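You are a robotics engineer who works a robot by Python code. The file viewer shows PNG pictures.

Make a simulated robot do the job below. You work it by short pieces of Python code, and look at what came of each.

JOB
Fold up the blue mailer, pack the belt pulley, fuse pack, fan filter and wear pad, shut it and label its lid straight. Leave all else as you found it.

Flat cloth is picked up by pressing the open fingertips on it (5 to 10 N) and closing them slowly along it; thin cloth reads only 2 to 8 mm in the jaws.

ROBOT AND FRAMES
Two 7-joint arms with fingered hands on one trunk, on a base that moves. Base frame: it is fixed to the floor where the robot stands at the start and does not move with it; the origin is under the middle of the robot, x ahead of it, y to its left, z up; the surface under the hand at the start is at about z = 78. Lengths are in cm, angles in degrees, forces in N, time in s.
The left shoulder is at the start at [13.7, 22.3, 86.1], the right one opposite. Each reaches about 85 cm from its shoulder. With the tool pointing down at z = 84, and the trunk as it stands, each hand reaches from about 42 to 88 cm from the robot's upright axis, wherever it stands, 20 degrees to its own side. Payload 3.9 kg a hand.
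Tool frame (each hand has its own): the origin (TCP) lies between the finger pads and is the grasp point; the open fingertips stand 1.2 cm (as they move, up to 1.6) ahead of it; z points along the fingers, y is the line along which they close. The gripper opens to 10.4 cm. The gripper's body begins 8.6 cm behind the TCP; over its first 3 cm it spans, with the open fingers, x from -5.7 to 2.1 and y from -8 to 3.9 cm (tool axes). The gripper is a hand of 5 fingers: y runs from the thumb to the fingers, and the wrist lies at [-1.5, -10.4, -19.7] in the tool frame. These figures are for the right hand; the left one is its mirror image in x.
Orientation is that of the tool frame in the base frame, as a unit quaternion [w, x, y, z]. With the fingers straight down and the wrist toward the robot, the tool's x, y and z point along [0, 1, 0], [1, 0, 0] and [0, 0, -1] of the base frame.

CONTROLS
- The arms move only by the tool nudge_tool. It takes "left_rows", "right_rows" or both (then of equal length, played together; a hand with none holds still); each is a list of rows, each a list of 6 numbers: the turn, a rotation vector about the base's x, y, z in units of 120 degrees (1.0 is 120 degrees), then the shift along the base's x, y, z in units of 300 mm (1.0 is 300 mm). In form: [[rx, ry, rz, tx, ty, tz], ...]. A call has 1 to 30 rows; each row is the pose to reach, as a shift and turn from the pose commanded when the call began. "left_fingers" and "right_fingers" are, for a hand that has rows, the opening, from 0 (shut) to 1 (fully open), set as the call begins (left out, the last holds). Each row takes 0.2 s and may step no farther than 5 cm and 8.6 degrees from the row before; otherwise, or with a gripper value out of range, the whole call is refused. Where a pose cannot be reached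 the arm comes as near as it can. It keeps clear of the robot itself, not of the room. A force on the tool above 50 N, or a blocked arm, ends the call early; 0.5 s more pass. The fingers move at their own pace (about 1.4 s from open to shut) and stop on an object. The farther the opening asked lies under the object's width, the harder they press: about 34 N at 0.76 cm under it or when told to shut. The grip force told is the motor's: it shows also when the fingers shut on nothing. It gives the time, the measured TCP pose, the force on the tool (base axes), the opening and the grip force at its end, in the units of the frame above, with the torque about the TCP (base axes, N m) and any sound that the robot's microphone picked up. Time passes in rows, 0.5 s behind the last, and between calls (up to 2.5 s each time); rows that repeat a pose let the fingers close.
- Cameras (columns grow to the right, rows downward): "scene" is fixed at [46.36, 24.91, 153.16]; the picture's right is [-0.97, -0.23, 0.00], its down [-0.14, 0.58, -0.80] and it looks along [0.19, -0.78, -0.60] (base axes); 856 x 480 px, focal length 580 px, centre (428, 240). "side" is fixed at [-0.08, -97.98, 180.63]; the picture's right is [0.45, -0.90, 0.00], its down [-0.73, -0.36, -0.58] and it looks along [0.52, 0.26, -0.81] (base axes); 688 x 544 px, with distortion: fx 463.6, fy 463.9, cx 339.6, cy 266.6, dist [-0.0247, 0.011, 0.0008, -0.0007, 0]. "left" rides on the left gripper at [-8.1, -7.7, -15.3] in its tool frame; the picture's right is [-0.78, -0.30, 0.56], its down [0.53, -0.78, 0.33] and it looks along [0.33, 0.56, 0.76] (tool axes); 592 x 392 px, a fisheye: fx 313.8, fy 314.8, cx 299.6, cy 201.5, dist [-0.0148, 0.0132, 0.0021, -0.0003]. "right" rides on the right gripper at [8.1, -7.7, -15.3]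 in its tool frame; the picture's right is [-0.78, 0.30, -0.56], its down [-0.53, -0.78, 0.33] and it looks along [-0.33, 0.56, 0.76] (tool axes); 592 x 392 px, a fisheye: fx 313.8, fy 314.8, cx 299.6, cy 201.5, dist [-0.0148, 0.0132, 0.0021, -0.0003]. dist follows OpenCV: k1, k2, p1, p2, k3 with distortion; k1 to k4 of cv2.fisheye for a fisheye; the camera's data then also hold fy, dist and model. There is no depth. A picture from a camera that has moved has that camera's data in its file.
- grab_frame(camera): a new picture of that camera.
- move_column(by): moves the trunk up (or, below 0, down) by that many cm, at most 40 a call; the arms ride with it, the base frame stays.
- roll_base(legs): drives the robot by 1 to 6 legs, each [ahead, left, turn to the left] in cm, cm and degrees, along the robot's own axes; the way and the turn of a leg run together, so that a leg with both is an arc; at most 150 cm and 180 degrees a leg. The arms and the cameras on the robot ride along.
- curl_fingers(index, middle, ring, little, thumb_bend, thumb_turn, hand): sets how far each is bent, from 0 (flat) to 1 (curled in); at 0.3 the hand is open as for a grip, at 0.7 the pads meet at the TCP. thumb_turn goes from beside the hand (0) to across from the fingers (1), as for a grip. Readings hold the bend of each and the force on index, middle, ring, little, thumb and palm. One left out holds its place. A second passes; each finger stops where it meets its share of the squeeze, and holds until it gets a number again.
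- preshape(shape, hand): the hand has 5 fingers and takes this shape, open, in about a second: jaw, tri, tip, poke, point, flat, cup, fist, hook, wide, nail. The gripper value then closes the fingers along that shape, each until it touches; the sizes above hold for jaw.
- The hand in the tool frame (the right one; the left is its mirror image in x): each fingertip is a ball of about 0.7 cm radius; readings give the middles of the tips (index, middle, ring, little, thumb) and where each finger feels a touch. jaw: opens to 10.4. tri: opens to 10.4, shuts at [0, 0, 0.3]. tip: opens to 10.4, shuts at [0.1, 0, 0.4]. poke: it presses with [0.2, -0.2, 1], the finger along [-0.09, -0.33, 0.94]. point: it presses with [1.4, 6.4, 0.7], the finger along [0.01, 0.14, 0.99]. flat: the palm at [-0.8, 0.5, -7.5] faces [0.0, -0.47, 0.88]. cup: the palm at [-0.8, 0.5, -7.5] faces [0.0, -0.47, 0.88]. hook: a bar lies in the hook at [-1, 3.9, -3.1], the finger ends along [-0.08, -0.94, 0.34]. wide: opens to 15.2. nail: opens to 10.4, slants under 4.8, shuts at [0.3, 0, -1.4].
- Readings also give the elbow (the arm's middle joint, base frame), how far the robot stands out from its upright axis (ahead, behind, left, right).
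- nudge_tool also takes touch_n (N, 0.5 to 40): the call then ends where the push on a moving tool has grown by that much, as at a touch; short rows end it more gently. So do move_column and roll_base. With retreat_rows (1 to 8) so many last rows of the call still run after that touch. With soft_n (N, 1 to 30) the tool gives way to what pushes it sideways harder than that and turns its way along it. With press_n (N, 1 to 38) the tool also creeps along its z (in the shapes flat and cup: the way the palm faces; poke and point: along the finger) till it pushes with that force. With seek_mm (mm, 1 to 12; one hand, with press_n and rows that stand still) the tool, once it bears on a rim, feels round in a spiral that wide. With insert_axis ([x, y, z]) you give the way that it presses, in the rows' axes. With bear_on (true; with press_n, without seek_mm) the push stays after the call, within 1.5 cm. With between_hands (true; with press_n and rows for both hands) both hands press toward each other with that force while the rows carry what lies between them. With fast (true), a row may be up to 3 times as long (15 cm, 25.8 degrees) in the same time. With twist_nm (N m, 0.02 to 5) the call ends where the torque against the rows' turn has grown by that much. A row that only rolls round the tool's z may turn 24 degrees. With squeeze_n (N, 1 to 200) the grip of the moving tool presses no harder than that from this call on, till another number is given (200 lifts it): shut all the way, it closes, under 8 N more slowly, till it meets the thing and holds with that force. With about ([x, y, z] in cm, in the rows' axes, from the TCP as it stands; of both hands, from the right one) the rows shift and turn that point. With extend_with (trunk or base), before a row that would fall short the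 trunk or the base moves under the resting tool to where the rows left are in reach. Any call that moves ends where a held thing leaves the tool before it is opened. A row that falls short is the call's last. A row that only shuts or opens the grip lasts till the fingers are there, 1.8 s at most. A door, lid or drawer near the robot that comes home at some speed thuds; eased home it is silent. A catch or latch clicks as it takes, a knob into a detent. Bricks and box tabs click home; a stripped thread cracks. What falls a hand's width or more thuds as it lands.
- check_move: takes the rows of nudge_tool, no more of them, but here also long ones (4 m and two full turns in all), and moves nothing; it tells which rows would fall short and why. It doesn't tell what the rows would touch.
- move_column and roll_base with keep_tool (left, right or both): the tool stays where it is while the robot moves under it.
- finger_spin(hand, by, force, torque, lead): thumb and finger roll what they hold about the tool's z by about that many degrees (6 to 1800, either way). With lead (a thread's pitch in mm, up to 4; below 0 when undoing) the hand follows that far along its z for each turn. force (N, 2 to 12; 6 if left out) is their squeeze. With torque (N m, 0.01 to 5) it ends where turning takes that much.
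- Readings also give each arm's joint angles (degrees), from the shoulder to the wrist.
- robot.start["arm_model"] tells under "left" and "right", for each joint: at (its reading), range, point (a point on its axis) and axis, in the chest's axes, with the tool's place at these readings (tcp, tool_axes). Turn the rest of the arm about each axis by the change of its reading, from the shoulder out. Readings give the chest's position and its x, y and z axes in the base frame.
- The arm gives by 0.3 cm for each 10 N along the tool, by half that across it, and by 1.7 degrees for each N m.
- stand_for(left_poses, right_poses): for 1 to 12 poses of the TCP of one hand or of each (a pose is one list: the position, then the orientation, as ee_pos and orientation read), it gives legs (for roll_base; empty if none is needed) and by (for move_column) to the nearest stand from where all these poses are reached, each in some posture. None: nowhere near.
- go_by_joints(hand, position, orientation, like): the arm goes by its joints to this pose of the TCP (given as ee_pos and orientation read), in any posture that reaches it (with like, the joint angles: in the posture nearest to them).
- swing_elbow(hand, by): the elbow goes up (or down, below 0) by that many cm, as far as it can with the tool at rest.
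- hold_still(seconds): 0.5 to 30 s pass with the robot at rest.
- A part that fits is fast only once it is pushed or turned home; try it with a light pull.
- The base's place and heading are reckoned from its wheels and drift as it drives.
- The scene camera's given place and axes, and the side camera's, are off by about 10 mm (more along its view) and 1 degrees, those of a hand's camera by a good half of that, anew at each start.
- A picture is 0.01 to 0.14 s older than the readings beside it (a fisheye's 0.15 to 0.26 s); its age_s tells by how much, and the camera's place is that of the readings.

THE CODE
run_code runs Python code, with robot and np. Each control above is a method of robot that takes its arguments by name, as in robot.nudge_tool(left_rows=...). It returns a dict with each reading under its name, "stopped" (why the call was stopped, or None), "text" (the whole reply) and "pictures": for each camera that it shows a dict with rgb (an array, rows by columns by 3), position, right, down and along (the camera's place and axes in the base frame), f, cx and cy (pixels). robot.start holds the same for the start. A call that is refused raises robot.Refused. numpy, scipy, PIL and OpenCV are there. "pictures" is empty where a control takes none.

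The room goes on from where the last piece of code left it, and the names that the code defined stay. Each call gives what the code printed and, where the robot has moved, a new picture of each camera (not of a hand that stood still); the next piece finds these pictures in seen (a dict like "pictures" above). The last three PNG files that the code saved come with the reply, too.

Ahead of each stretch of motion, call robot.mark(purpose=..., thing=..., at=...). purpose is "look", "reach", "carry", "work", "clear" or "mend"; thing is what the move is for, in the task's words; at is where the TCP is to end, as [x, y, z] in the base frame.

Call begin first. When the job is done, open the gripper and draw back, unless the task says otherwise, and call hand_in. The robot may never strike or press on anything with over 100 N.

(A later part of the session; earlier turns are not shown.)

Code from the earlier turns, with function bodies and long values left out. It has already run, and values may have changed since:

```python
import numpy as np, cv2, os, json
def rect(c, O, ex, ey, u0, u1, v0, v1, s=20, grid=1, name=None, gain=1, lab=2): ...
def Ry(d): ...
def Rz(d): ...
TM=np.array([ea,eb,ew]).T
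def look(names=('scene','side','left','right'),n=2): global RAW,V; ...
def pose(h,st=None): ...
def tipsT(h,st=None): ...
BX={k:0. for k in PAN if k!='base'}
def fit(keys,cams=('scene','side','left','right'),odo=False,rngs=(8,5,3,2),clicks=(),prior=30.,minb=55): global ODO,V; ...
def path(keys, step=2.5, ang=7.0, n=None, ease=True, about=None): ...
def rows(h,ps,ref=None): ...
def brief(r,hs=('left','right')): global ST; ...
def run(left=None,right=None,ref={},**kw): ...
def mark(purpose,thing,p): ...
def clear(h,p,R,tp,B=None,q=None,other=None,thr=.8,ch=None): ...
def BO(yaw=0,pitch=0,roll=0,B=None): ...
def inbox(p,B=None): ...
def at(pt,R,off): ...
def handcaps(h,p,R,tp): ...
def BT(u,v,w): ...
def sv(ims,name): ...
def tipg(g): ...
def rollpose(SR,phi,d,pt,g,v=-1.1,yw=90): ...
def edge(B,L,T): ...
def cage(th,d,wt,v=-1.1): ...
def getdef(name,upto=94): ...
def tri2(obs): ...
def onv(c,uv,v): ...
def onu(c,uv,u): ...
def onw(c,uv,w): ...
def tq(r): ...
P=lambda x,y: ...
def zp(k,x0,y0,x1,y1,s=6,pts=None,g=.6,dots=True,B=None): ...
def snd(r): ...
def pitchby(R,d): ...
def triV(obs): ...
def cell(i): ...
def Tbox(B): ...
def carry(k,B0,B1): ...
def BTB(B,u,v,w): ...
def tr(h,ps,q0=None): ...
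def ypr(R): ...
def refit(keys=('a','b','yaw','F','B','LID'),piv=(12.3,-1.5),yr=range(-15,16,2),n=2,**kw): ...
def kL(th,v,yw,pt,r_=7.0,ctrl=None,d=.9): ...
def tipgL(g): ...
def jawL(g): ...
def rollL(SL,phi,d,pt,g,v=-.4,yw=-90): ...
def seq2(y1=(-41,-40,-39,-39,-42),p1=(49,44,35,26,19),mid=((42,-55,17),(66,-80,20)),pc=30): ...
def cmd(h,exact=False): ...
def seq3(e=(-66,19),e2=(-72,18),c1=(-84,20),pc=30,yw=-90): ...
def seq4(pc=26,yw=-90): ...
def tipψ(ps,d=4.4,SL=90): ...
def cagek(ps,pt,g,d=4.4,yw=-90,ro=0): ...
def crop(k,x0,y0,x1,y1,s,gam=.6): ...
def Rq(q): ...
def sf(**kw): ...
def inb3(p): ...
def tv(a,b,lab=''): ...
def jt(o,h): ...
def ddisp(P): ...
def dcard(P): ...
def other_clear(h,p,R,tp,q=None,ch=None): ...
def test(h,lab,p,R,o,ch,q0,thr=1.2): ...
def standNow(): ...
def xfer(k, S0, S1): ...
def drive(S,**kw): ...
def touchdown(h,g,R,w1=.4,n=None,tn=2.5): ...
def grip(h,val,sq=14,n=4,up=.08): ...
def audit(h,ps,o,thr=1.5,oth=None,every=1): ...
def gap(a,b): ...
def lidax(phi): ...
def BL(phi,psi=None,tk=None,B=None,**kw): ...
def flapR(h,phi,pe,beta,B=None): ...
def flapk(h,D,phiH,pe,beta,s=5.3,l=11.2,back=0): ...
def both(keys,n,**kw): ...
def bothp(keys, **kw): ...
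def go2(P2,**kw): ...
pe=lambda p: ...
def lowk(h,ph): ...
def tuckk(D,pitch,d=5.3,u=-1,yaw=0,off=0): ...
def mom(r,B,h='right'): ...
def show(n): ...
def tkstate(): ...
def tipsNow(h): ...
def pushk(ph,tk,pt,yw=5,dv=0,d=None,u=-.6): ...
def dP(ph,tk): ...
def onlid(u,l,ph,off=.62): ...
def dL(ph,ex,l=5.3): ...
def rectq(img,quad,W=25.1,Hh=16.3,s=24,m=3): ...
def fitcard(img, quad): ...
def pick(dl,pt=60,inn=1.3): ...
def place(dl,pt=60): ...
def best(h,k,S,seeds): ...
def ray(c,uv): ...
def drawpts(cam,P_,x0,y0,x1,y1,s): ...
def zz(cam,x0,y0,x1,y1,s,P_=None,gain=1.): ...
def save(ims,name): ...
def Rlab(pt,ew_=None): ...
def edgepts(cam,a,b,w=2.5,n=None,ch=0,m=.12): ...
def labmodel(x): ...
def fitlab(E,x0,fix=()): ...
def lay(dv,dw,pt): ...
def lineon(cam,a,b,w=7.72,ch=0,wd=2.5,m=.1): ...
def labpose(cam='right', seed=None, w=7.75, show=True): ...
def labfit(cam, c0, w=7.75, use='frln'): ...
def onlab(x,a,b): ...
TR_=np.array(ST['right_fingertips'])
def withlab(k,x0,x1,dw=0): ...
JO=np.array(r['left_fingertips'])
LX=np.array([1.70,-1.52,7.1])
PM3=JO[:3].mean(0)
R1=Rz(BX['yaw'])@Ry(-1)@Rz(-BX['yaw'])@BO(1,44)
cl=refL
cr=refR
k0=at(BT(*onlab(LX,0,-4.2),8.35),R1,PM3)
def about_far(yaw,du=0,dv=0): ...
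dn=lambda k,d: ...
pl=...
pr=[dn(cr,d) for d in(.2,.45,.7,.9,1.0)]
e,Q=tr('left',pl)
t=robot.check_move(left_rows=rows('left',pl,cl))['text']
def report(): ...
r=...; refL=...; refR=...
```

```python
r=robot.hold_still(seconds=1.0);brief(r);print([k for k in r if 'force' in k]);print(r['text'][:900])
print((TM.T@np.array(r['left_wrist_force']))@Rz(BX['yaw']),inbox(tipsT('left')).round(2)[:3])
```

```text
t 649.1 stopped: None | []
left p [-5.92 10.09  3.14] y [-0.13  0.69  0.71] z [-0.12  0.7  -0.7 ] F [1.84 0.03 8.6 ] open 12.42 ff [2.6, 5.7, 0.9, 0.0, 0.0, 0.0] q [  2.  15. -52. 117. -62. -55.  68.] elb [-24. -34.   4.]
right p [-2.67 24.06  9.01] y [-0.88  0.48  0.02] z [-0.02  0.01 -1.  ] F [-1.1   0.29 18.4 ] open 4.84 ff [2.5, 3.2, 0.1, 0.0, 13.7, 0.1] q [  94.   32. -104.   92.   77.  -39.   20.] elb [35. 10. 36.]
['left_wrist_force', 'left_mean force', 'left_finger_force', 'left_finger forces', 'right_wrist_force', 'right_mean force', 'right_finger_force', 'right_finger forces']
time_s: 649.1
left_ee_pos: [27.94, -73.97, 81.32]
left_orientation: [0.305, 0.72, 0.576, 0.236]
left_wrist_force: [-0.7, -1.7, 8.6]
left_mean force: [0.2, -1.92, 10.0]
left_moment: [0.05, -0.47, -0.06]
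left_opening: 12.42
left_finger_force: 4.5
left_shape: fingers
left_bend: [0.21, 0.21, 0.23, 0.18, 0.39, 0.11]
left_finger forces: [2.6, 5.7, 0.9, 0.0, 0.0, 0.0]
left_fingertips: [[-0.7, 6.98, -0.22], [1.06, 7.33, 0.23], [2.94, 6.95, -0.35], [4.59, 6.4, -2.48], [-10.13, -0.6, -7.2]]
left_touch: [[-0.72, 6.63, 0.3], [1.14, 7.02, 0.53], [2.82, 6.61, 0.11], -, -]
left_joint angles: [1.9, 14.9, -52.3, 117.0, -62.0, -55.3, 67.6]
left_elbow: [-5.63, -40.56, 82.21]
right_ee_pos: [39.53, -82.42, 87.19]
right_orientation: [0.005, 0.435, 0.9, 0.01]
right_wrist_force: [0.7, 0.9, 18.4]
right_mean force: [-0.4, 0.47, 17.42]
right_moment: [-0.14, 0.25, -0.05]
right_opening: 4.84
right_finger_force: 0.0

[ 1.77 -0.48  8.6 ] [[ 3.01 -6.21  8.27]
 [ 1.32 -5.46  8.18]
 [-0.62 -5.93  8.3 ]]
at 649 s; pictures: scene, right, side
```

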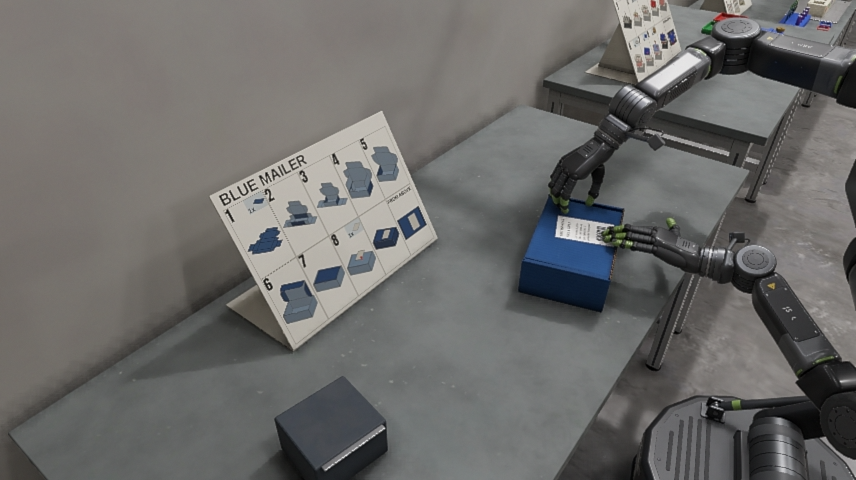

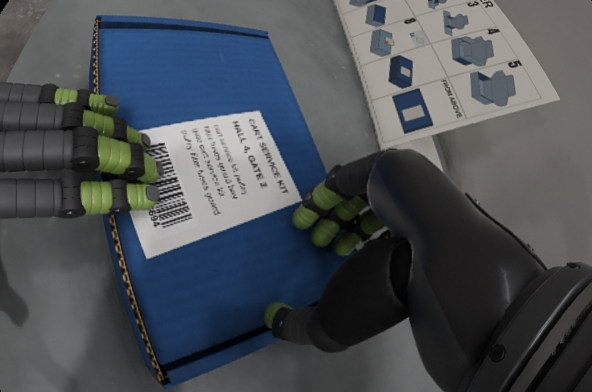

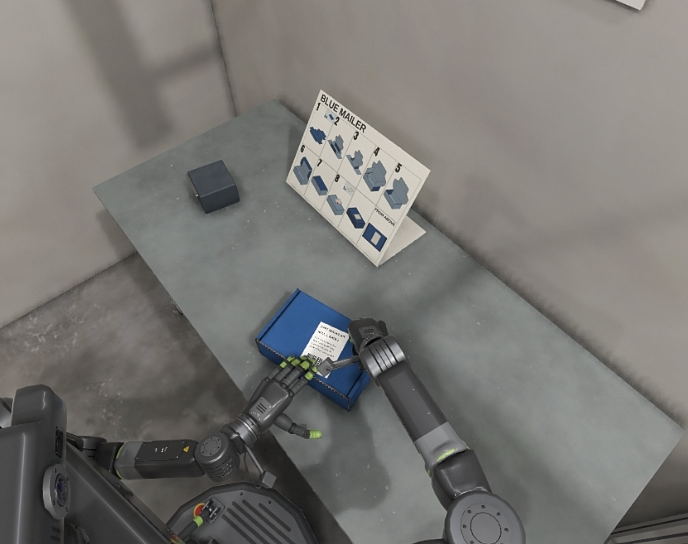

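```python
JO=np.array(ST['left_fingertips']);PM3=JO[:3].mean(0);cl=refL;cr=refR;Rb_=Rz(BX['yaw'])
R1=Rb_@Ry(1)@Rb_.T@BO(-4,44);kHd=at(BT(-5.4,-4.6,8.25),R1,PM3)
pl=path([cl,dn(cl,-1.9),(kHd[0]+Rb_@[2.5,-.3,1.5],R1),dn(kHd,-.3)],n=9)+[dn(kHd,.3),dn(kHd,.8),dn(kHd,.9)]
NC=np.array([1.0,3.02,1.2]);RN=Rb_@Ry(-5)@Rb_.T@BO(50,0);TR0=np.array([[.51,2.74,.43],[-1.09,2.85,.44],[-2.79,2.88,-.15],[-4.2,3.21,-1.21],[.02,-3.01,.31]])
kN=at(BT(6.7,-5.3,7.87),RN,NC);print(inbox(kN[0]+TR0@RN.T).round(2))
pr=path([cr,dn(cr,-2.0),(kN[0]+Rb_@[0,2,1.4],RN),dn(kN,-.35)],n=9)+[kN,dn(kN,.25),dn(kN,.35)]
e,Q=tr('left',pl);e2,QR=tr('right',pr)
for i in(3,6,11): print(Q[i].round(),QR[i].round(),clear('left',*pl[i],JO,BX,Q[i],handcaps('right',*pr[i],TR0),.8),clear('right',*pr[i],TR0,BX,QR[i],None,.5))
t=robot.check_move(left_rows=rows('left',pl,cl),right_rows=rows('right',pr,cr))['text'];print(t[:60])
if t.startswith('every'):
    mark('mend','label',pr[-1][0])
    r=run(left=pl,right=pr,ref={'left':cl,'right':cr});snd(r);refL=pl[-1];refR=pr[-1]
    p,R=pose('right');print([None if t is None else inbox(p+R@np.array(t)).round(2) for t in r['right_touch']],r['right_fingertips'],r['right_touch']);report();xx=labfit('right',LX)
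```

```text
[[ 7.16 -5.1   8.68]
 [ 8.1  -3.81  8.76]
 [ 9.12 -2.49  9.44]
 [ 9.67 -1.19 10.55]
 [11.85 -8.43  9.21]]
[  3.  16. -51. 121. -57. -58.  62.] [ 91.  34. -97.  95.  76. -47.  17.] {} {}
[  2.  21. -48. 123. -54. -57.  63.] [ 90.  37. -95. 105.  71. -53.  21.] {} {}
[  1.  23. -46. 120. -56. -54.  68.] [ 84.  38. -91. 109.  66. -56.  23.] {'f3/F': 0.8, 'f0/F': 0.3, 'f2/F': 0.3, 'f1/F': 0.1, 'f3/LID': 0.2, 'f0/LID': -0.7, 'f2/LID': -0.6, 'f1/LID': -0.6, 'f3/TK': 0.6, 'f0/TK': 0.2, 'f2/TK': 0.2, 'f1/TK': 0.0} {'th/F': 0.4, 'f0/LID': -0.1, 'f1/LID': 0.0, 'th/TR': 0.5, 'th/IR': 0.5}
every row is in reach
left fingertips at the last pose, as n
t 652.9 stopped: None | ["left joints allow a turn about the tool's z of: [320.0, -40.0]", "right joints allow a turn about the tool's z of: [150.0, -180.0]"]
left p [-12.63   9.39   2.9 ] y [-0.14  0.69  0.71] z [-0.17  0.69 -0.7 ] F [-0.44  1.01 10.2 ] open 12.42 ff [0.0, 5.7, 4.5, 0.0, 0.1, 0.1] q [  0.  23. -46. 121. -58. -54.  69.] elb [-28. -36.   6.]
right p [ 0.2  16.52  9.15] y [-0.91  0.41 -0.07] z [ 0.08  0.02 -1.  ] F [ 0.53 -0.21  2.6 ] open 4.22 ff [2.3, 0.1, 0.0, 0.1, 0.0, 0.0] q [  97.   37. -107.  109.   69.  -46.   29.] elb [37. 10. 37.]
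[]
[array([ 6.76, -5.31,  7.68]), None, None, None, None] [[0.73, 2.75, 0.33], [-1.12, 2.97, 0.44], [-2.79, 2.88, -0.15], [-4.2, 3.21, -1.21], [0.0, -3.0, 0.3]] [[1.04, 2.91, 1.23], None, None, None, None]
{'a': (-10.71, 0.1), 'b': (20.04, 0.0), 'yaw': (16.13, 0.1)} ODO [-0.45 -0.1  -0.3 ] {'scene': 204, 'side': 150} med 0.34
right label centre [ 1.87 -1.53] yaw 7.5 grow 0.18 [('f', 15), ('n', 24), ('r', 2), ('l', 24)] rms 0.073
at 653 s; pictures: scene, right, left, side, d3.png
```

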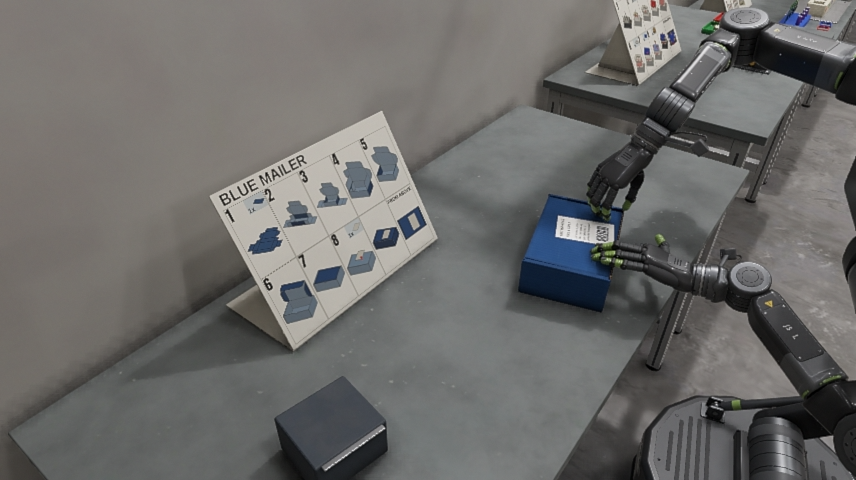

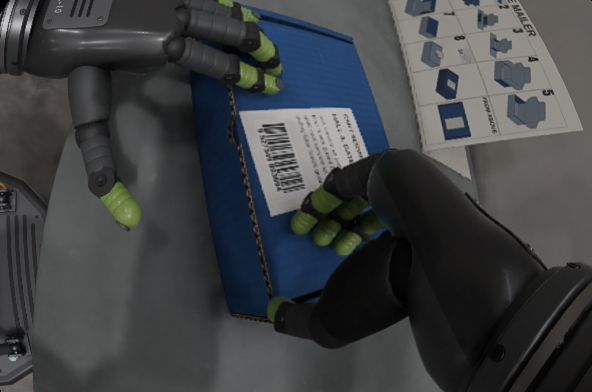

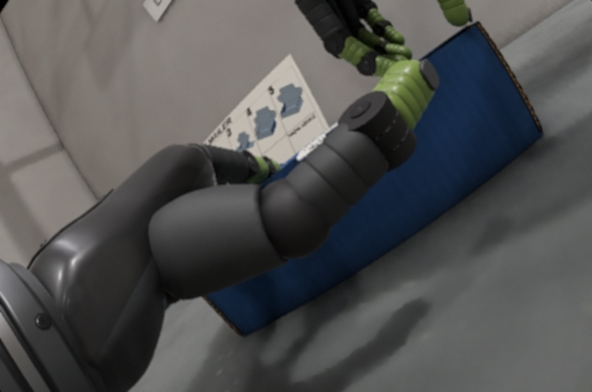

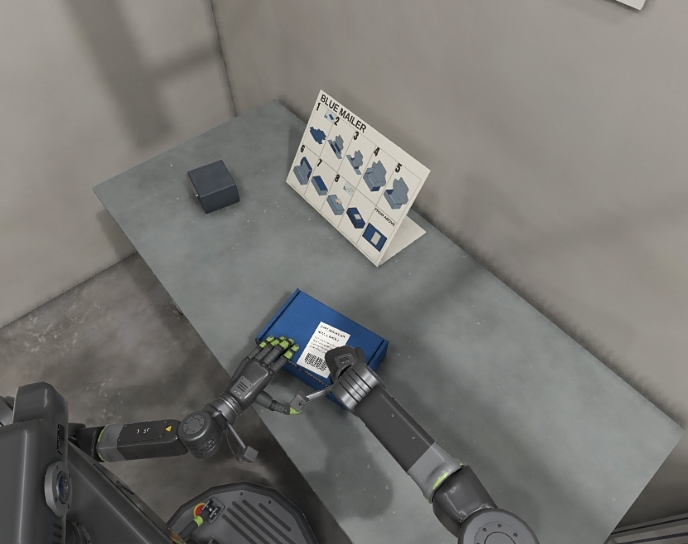

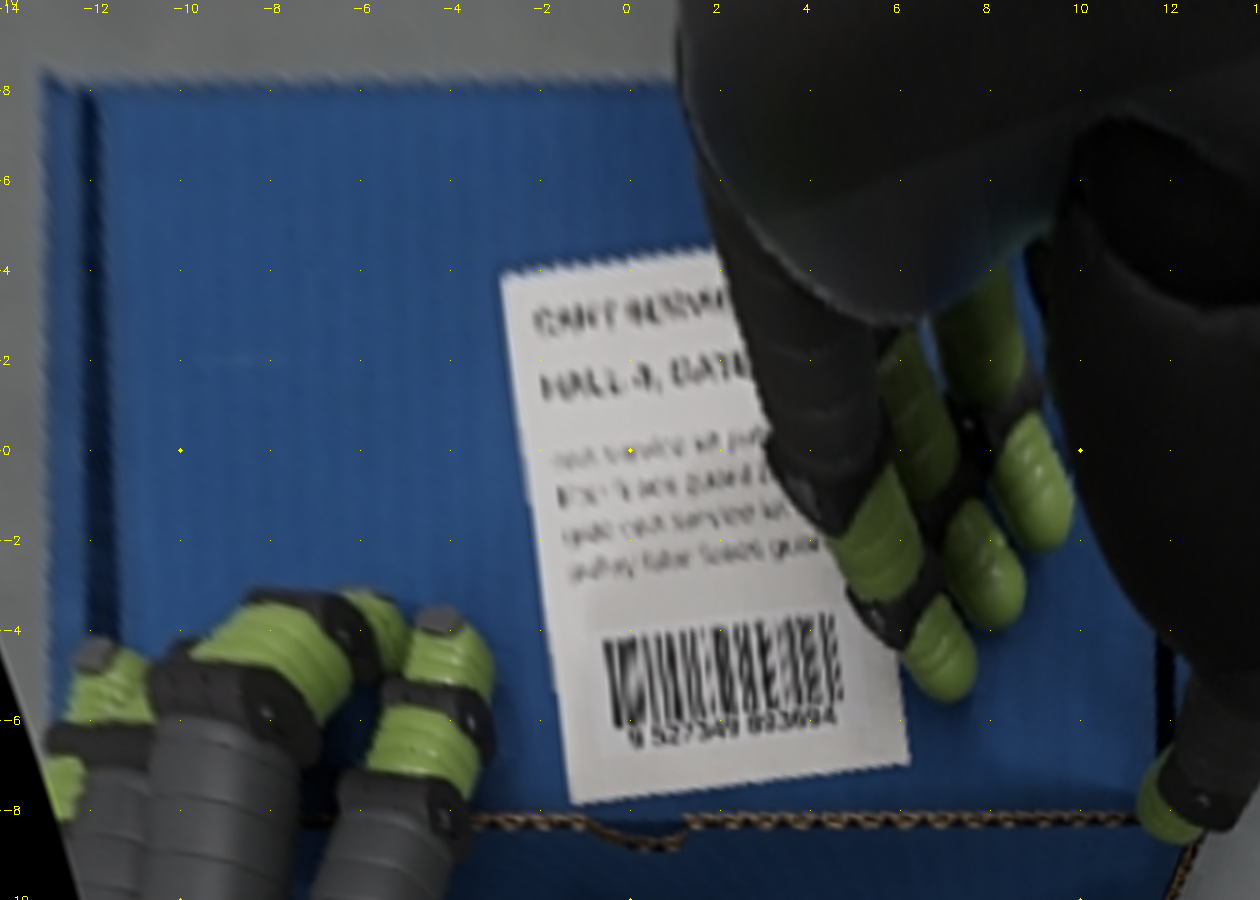

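```python
cr=refR
pr=[(cr[0]+Rb_@[-d,-.04*d,-.2],cr[1]) for d in(.1,.35,.6,.8,1.0,1.2,1.4,1.6,1.8,1.9,1.9,1.9)]
mark('mend','label',pr[-1][0])
r=run(right=pr,ref={'right':cr},touch_n=7);snd(r);refR=pr[-1] if not r['stopped'] else cmd('right')
p,R=pose('right');print([None if t is None else inbox(p+R@np.array(t)).round(2) for t in r['right_touch']],r['right_fingertips'][0],r.get('right_mean force'),r['left_finger forces']);report()
for cam in('right','side'): xx=labfit(cam,LX)
```

```text
t 655.1 stopped: stopped in row 9 (right hand): the force on the tool changed by as much as was asked; the commanded pose now lies on the row's line, as far along as the tool got | ["right joints allow a turn about the tool's z of: [150.0, -180.0]", "stopped in row 9 (right hand): the force on the tool changed by as much as was asked; the commanded pose now lies on the row's line, as far along as the tool got"]
right p [-0.79 16.26  9.04] y [-0.91  0.41 -0.06] z [ 0.08  0.03 -1.  ] F [ 4.77 -0.45  5.3 ] open 4.24 ff [7.1, 0.0, 0.0, 0.1, 0.1, 0.1] q [  97.   35. -106.  109.   67.  -47.   32.] elb [37. 10. 37.]
["stopped in row 9 (right hand): the force on the tool changed by as much as was asked; the commanded pose now lies on the row's line, as far along as the tool got"]
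[array([ 5.71, -5.25,  7.52]), None, None, None, None] [0.66, 2.71, 0.44] None [0.1, 5.0, 0.2, 0.1, 0.0, 0.1]
{'a': (-10.71, 0.1), 'b': (20.05, 0.0), 'yaw': (16.03, 0.1)} ODO [-0.45 -0.1  -0.3 ] {'scene': 210, 'side': 156} med 0.34
right label centre [ 1.84 -1.51] yaw 7.34 grow 0.14 [('f', 12), ('n', 24), ('r', 2), ('l', 24)] rms 0.067
side label centre [ 1.64 -1.57] yaw 7.32 grow 0.01 [('f', 24), ('n', 23), ('r', 5), ('l', 24)] rms 0.031
at 655 s; pictures: scene, right, side, d3.png
```

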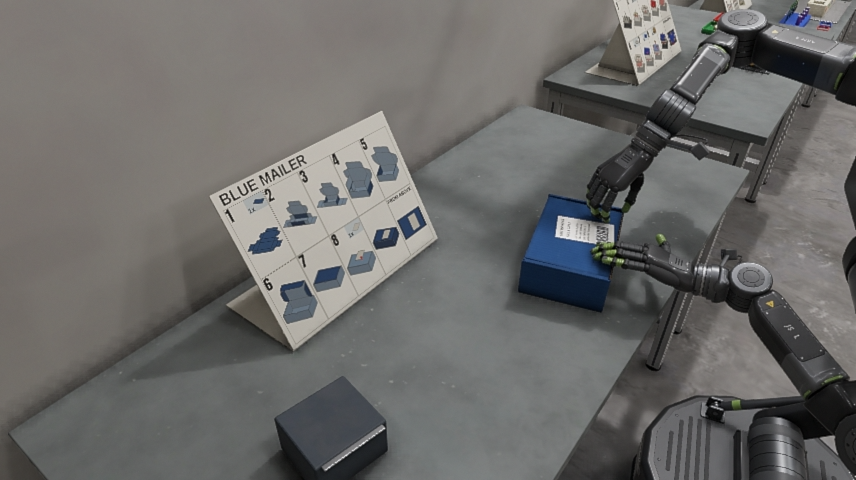

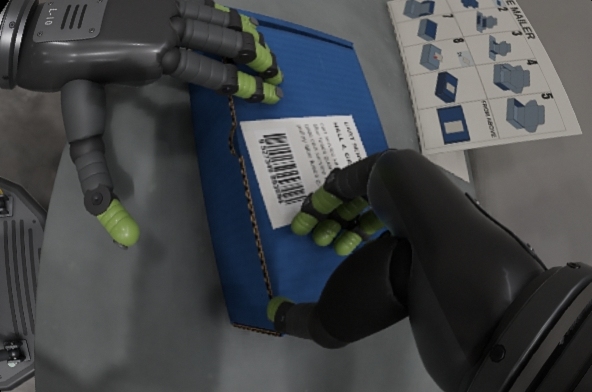

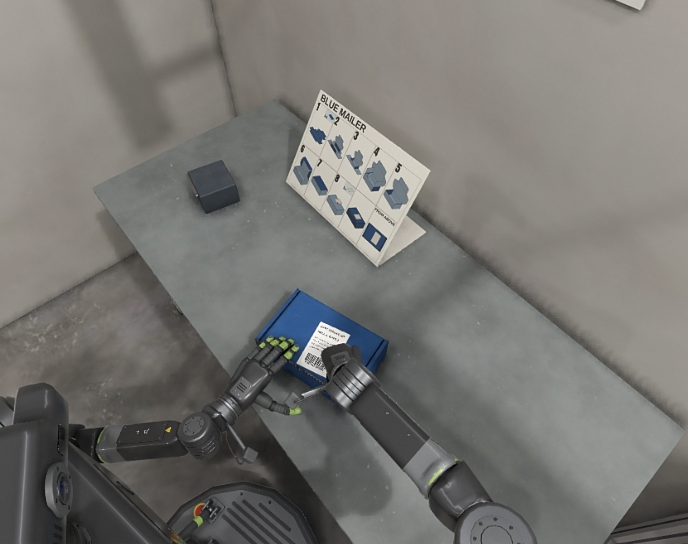

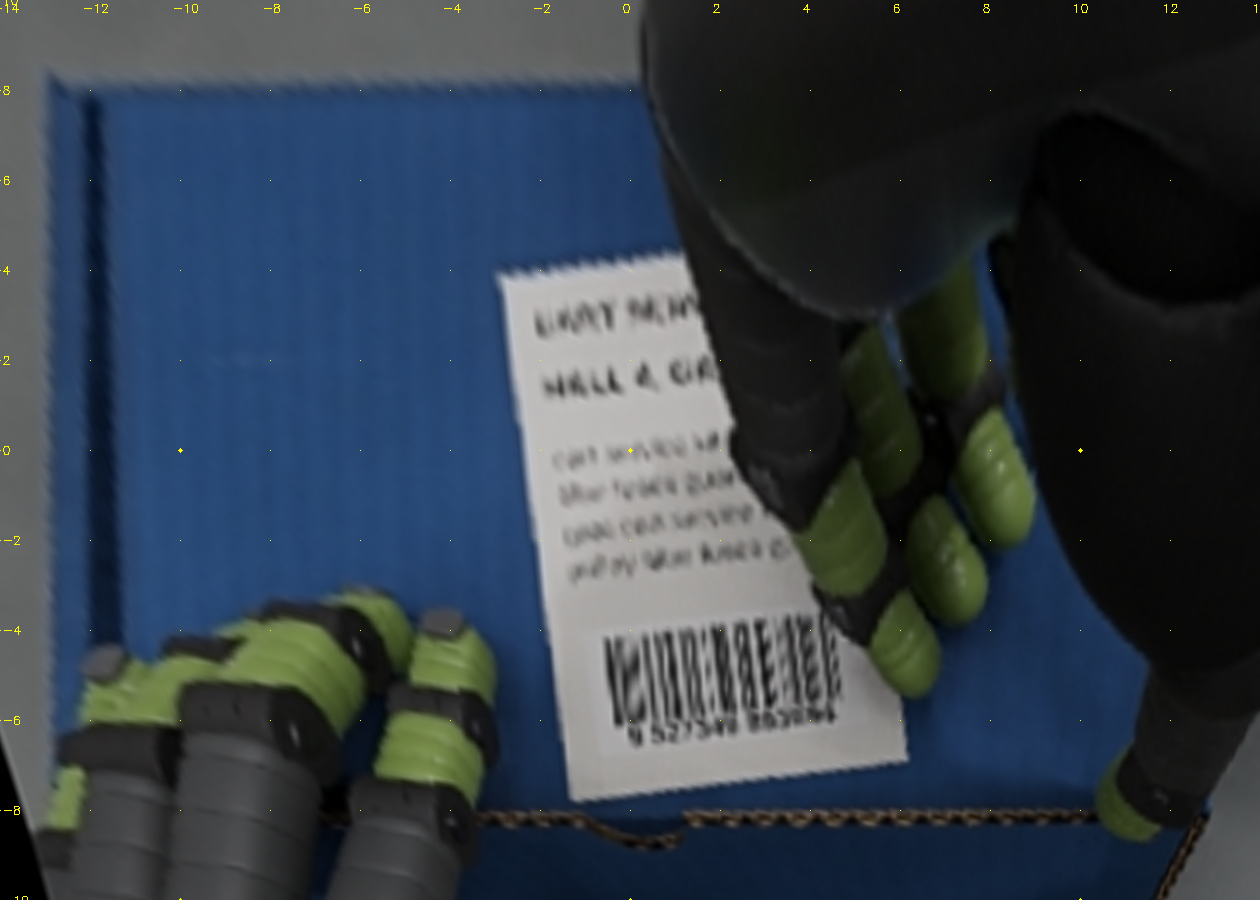

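```python
cl=cmd('left');cr=cmd('right');print(inbox(cr[0]),inbox(pose('right')[0]),inbox(cl[0]),inbox(pose('left')[0]))
pl=[dn(cl,d) for d in(.3,.6,.85,.9)]
pr=[(cr[0]+Rb_@[-d,0,-w],cr[1]) for d,w in((0,.05),(0,.12),(.05,.18),(.2,.2),(.35,.22),(.5,.24),(.62,.25),(.62,.25),(.62,.25))]
mark('mend','label',pr[-1][0])
r=run(left=pl,right=pr,ref={'left':cl,'right':cr});snd(r);refR=pr[-1];refL=pl[-1]
p,R=pose('right');print([None if t is None else inbox(p+R@np.array(t)).round(2) for t in r['right_touch']],r['right_fingertips'][0],r.get('right_mean force'),r.get('left_mean force'));report()
for cam in('right','side'): xx=labfit(cam,LX)
```

```text
[ 8.39 -6.51  8.76] [ 8.49 -6.38  9.04] [-4.7  -9.45  2.77] [-4.79 -9.64  3.19]
t 657.4 stopped: None | ["left joints allow a turn about the tool's z of: [310.0, -40.0]", "right joints allow a turn about the tool's z of: [150.0, -180.0]"]
left p [-12.5   9.4   3.1] y [-0.13  0.67  0.73] z [-0.17  0.72 -0.68] F [-0.5  -0.87 16.8 ] open 12.43 ff [4.5, 8.2, 3.2, 0.1, 0.1, 0.0] q [ -1.  23. -46. 120. -62. -52.  72.] elb [-27. -36.   5.]
right p [-0.98 16.3   8.95] y [-0.91  0.42 -0.06] z [ 0.08  0.03 -1.  ] F [11.17  4.16 11.9 ] open 4.31 ff [16.2, 0.2, 0.1, 0.0, 0.1, 0.0] q [  96.   34. -106.  109.   66.  -47.   32.] elb [36. 10. 37.]
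[]
[array([ 5.7 , -5.19,  7.65]), None, None, None, None] [0.62, 2.76, 0.34] [-0.32, -10.72, 11.56] [0.85, 0.08, 15.48]
{'a': (-10.89, 0.1), 'b': (20.0, 0.0), 'yaw': (15.9, 0.1)} ODO [-0.45 -0.1  -0.3 ] {'scene': 194, 'side': 156} med 0.37
right label centre [ 1.88 -1.56] yaw 7.45 grow 0.14 [('f', 12), ('n', 24), ('r', 3), ('l', 24)] rms 0.082
side label centre [ 1.72 -1.58] yaw 7.36 grow 0.02 [('f', 24), ('n', 22), ('r', 5), ('l', 24)] rms 0.033
at 657 s; pictures: scene, side, d3.png
```

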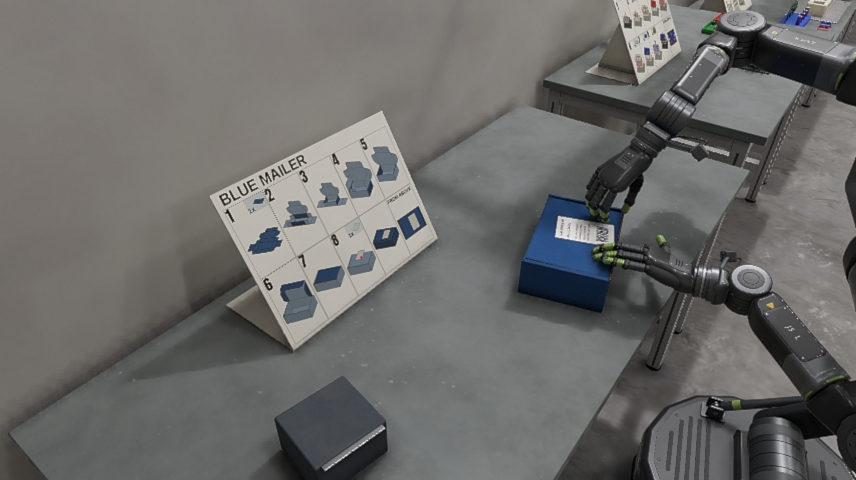

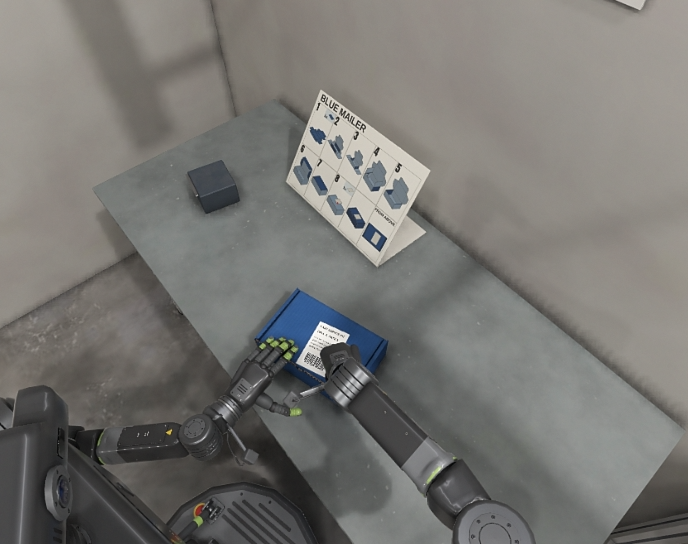

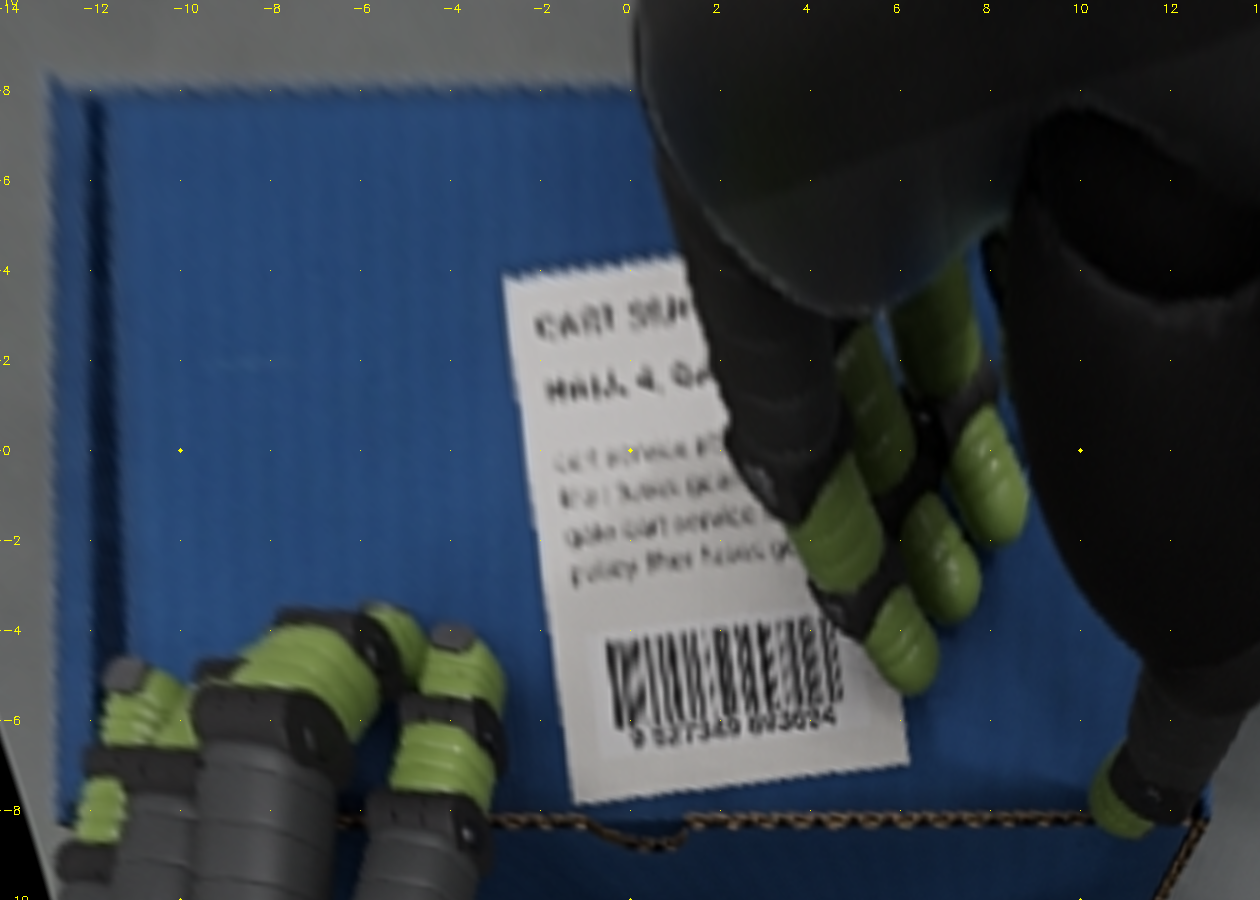

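```python
cr=refR
pr=[(cr[0]+Rb_@[-d,0,0],cr[1]) for d in(.15,.35,.55,.65,.65,.65)]
r=run(right=pr,ref={'right':cr});snd(r);refR=pr[-1]
p,R=pose('right');print([None if t is None else inbox(p+R@np.array(t)).round(2) for t in r['right_touch']],r['right_fingertips'][0],r.get('right_mean force'),r['left_wrist_force']);report()
for cam in('right','side'): xx=labfit(cam,LX)
```

```text
t 659.2 stopped: None | ["right joints allow a turn about the tool's z of: [150.0, -180.0]"]
right p [-2.42 15.89  9.19] y [-0.91  0.41 -0.05] z [ 0.07  0.03 -1.  ] F [-1.87  1.05  9.6 ] open 4.66 ff [9.7, 0.1, 0.1, 0.1, 0.0, 0.0] q [  96.   33. -106.  108.   66.  -47.   33.] elb [35. 10. 37.]
[]
[array([ 3.6 , -4.6 ,  7.78]), None, None, None, None] [0.57, 3.37, 0.53] [1.67, 0.2, 10.69] [-0.4, -0.3, 13.8]
{'a': (-10.93, 0.1), 'b': (19.99, 0.0), 'yaw': (15.81, 0.1)} ODO [-0.45 -0.1  -0.3 ] {'scene': 185, 'side': 158} med 0.35
right label centre [ 1.8  -1.65] yaw 7.1 grow 0.11 [('f', 7), ('n', 24), ('r', 6), ('l', 24)] rms 0.082
side label centre [ 1.73 -1.58] yaw 7.41 grow 0.02 [('f', 24), ('n', 19), ('r', 3), ('l', 24)] rms 0.032
at 659 s; pictures: scene, right, side, d3.png
```

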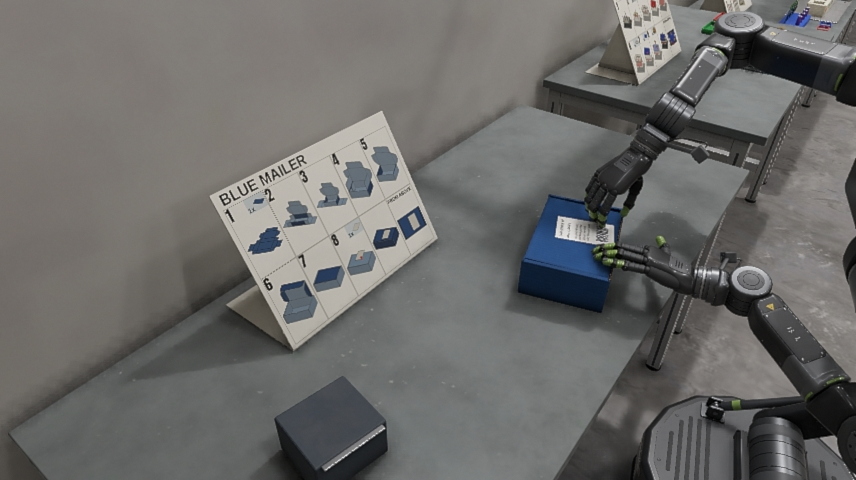

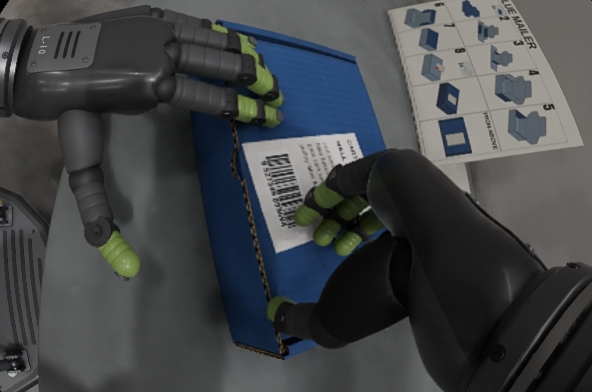

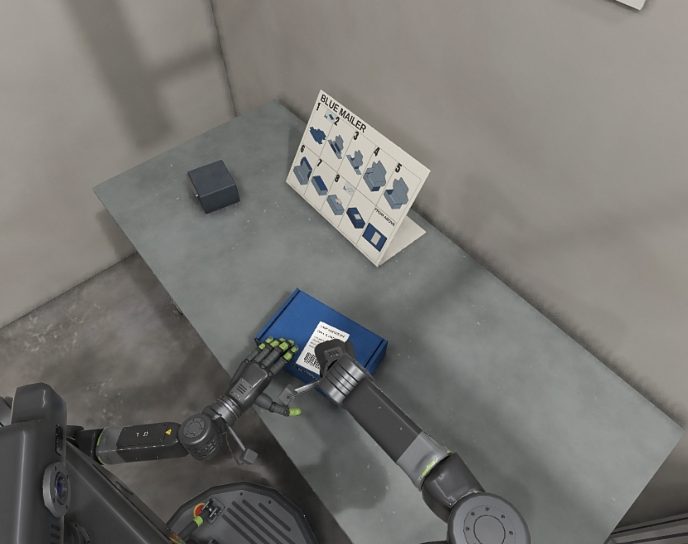

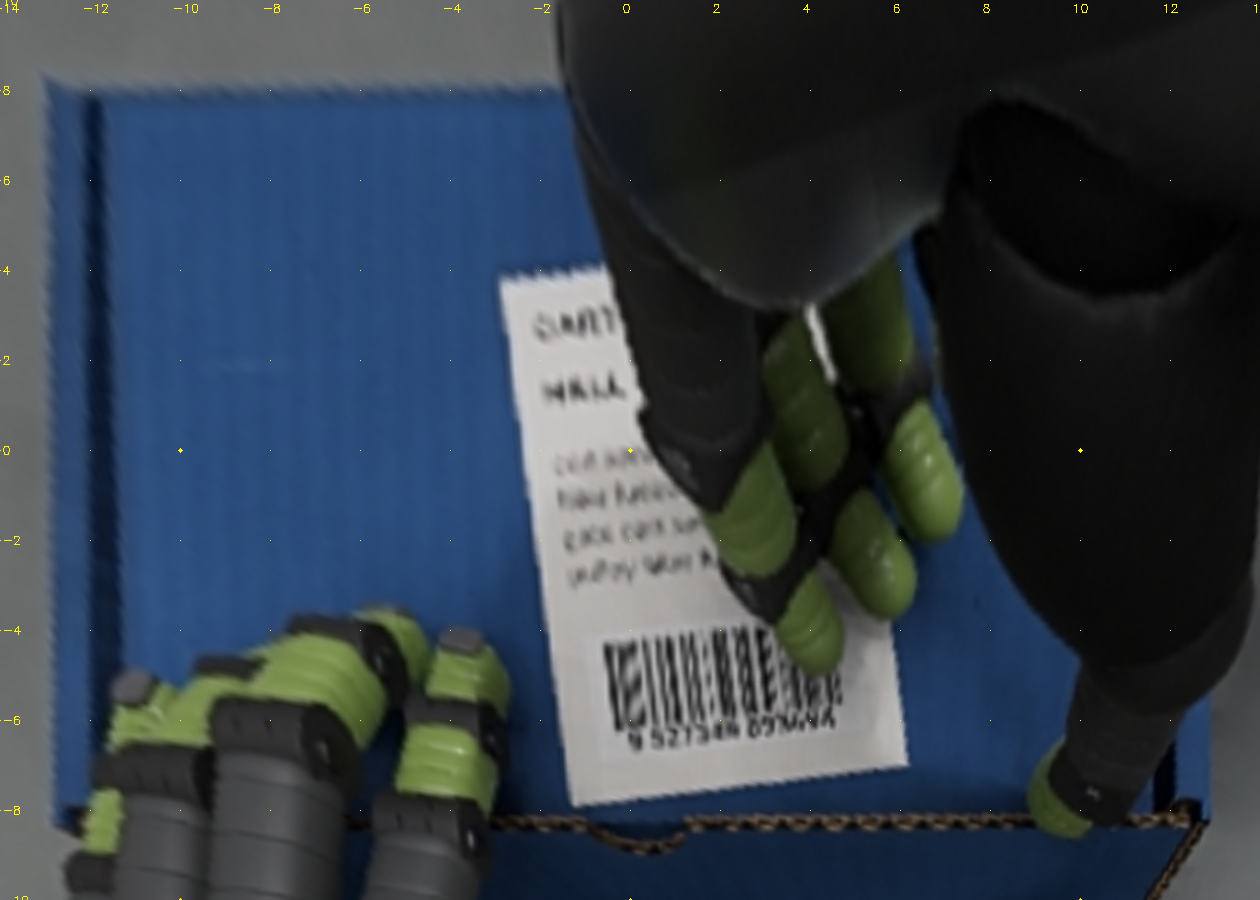

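```python
for f in [report, labfit, onlab, run, path, at, dn, tipsT, BT, BO, cmd, mark]:
    try:
        print(getdef(f.__name__))
    except Exception as e:
        print(f, e)
```

```text
None
None
None
(16, "def run(left=None,right=None,ref={},**kw):\n    if left is not None and right is not None:\n        n=max(len(left),len(right));left=left+[left[-1]]*(n-len(left));right=right+[right[-1]]*(n-len(right))\n    a={}\n    if left is not None: a['left_rows']=rows('left',left,ref.get('left'))\n    if right is not None: a['right_rows']=rows('right',right,ref.get('right'))\n    r=robot.nudge_tool(**a,**kw);brief(r,[h for h,x in(('left',left),('right',right)) if x is not None]);return r")
(16, 'def path(keys,step=2.5,ang=7.,n=None,ease=True,about=None):\n    # smooth path through key poses (p,R); first key = where the hand is. about: tool point that follows the spline\n    ab=np.zeros(3) if about is None else np.array(about,float)\n    ps=np.array([k[0]+k[1]@ab for k in keys],float);Rs=Rot.from_matrix(np.array([k[1] for k in keys]))\n    d=[max(np.linalg.norm(ps[i+1]-ps[i])/step,np.degrees((Rs[i+1]*Rs[i].inv()).magnitude())/ang,.05) for i in range(len(ps)-1)]\n    s=np.r_[0,np.cumsum(d)];sp=PchipInterpolator(s,ps,axis=0) if len(ps)>2 else (lambda t:ps[0]+(ps[1]-ps[0])*t/s[-1]);sl=Slerp(s,Rs)\n    N=n or max(1,int(np.ceil(s[-1]+(1 if ease and s[-1]>2 else 0))))\n    while True:\n        w=np.ones(N)\n        if ease and N>3: w[0]=w[-1]=.5\n        ts=np.minimum(np.cumsum(w)/w.sum()*s[-1],s[-1]);out=[]\n        for t in ts: R=sl(t).as_matrix();out.append((np.array(sp(t))-R@ab,R))\n        al=[keys[0]]+out\n        ok=all(np.linalg.norm(al[i+1][0]-al[i][0])<4.8 and np.degrees(Rot.from_matrix(al[i+1][1]@al[i][1].T).magnitude())<8.3 for i in range(N))\n        if ok or n: return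 out\n        N+=1')
(32, 'def at(pt,R,off): return (np.asarray(pt,float)-R@np.asarray(off,float),R)')
None
(13, 'def tipsT(h,st=None): return o2t(tips(st or ST,h))')
(62, "def BT(u,v,w): return bp(dict(BX,tilt=0,roll=0,w=0),'base',(u,v,w-.15))")
(24, "def BO(yaw=0,pitch=0,roll=0,B=None): return ori((B or BX)['yaw']+yaw,pitch,roll)")
(49, "def cmd(h):\n    t=robot.check_move(**{h+'_rows':[[0.,0,0,0,0,0]]})['text']\n    m=re.search(h+r' fingertips at the last pose[^:]*: (\\[\\[.*?\\]\\])',t);tc=o2t(np.array(json.loads(m.group(1))))\n    p,R=pose(h);d=(tc-tipsT(h)).mean(0)\n    return (p+(d if np.linalg.norm(d)>.18 else 0),R)")
(16, 'def mark(purpose,thing,p): robot.mark(purpose=purpose,thing=thing,at=[round(float(x),1) for x in t2o(p)])')
at 659 s; pictures: none, as the robot has not moved
```

```python
S=look(n=3)
print(type(S), S.keys() if hasattr(S,'keys') else None)
from PIL import Image
for c in ['scene','side','right','left']:
    try:
        Image.fromarray(np.uint8(S[c]['rgb'])).save(f'{c}_now.png') if c in ('scene','right','side') else None
    except Exception as e: print(c,e)
print(pose('left')[0],pose('right')[0]);print(BX)
```

```text
<class 'dict'> dict_keys(['scene', 'side', 'left', 'right'])
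[-12.58   9.41   2.82] [-2.42 15.89  9.19]
{'F': 90, 'B': 90, 'LID': 90, 'TK': 90, 'EFR': 90, 'EBR': 90, 'SR': 90, 'TR': 90, 'IR': 90, 'DR': 90, 'EFL': 90, 'EBL': 90, 'SL': 90, 'TL': 90, 'IL': 90, 'DL': 90, 'a': np.float64(-10.92636029661568), 'b': np.float64(19.988241905272982), 'yaw': np.float64(15.81492970174624), 'tilt': 0, 'roll': 0, 'w': -0.3}
at 659 s; pictures: scene_now.png, side_now.png, right_now.png
```

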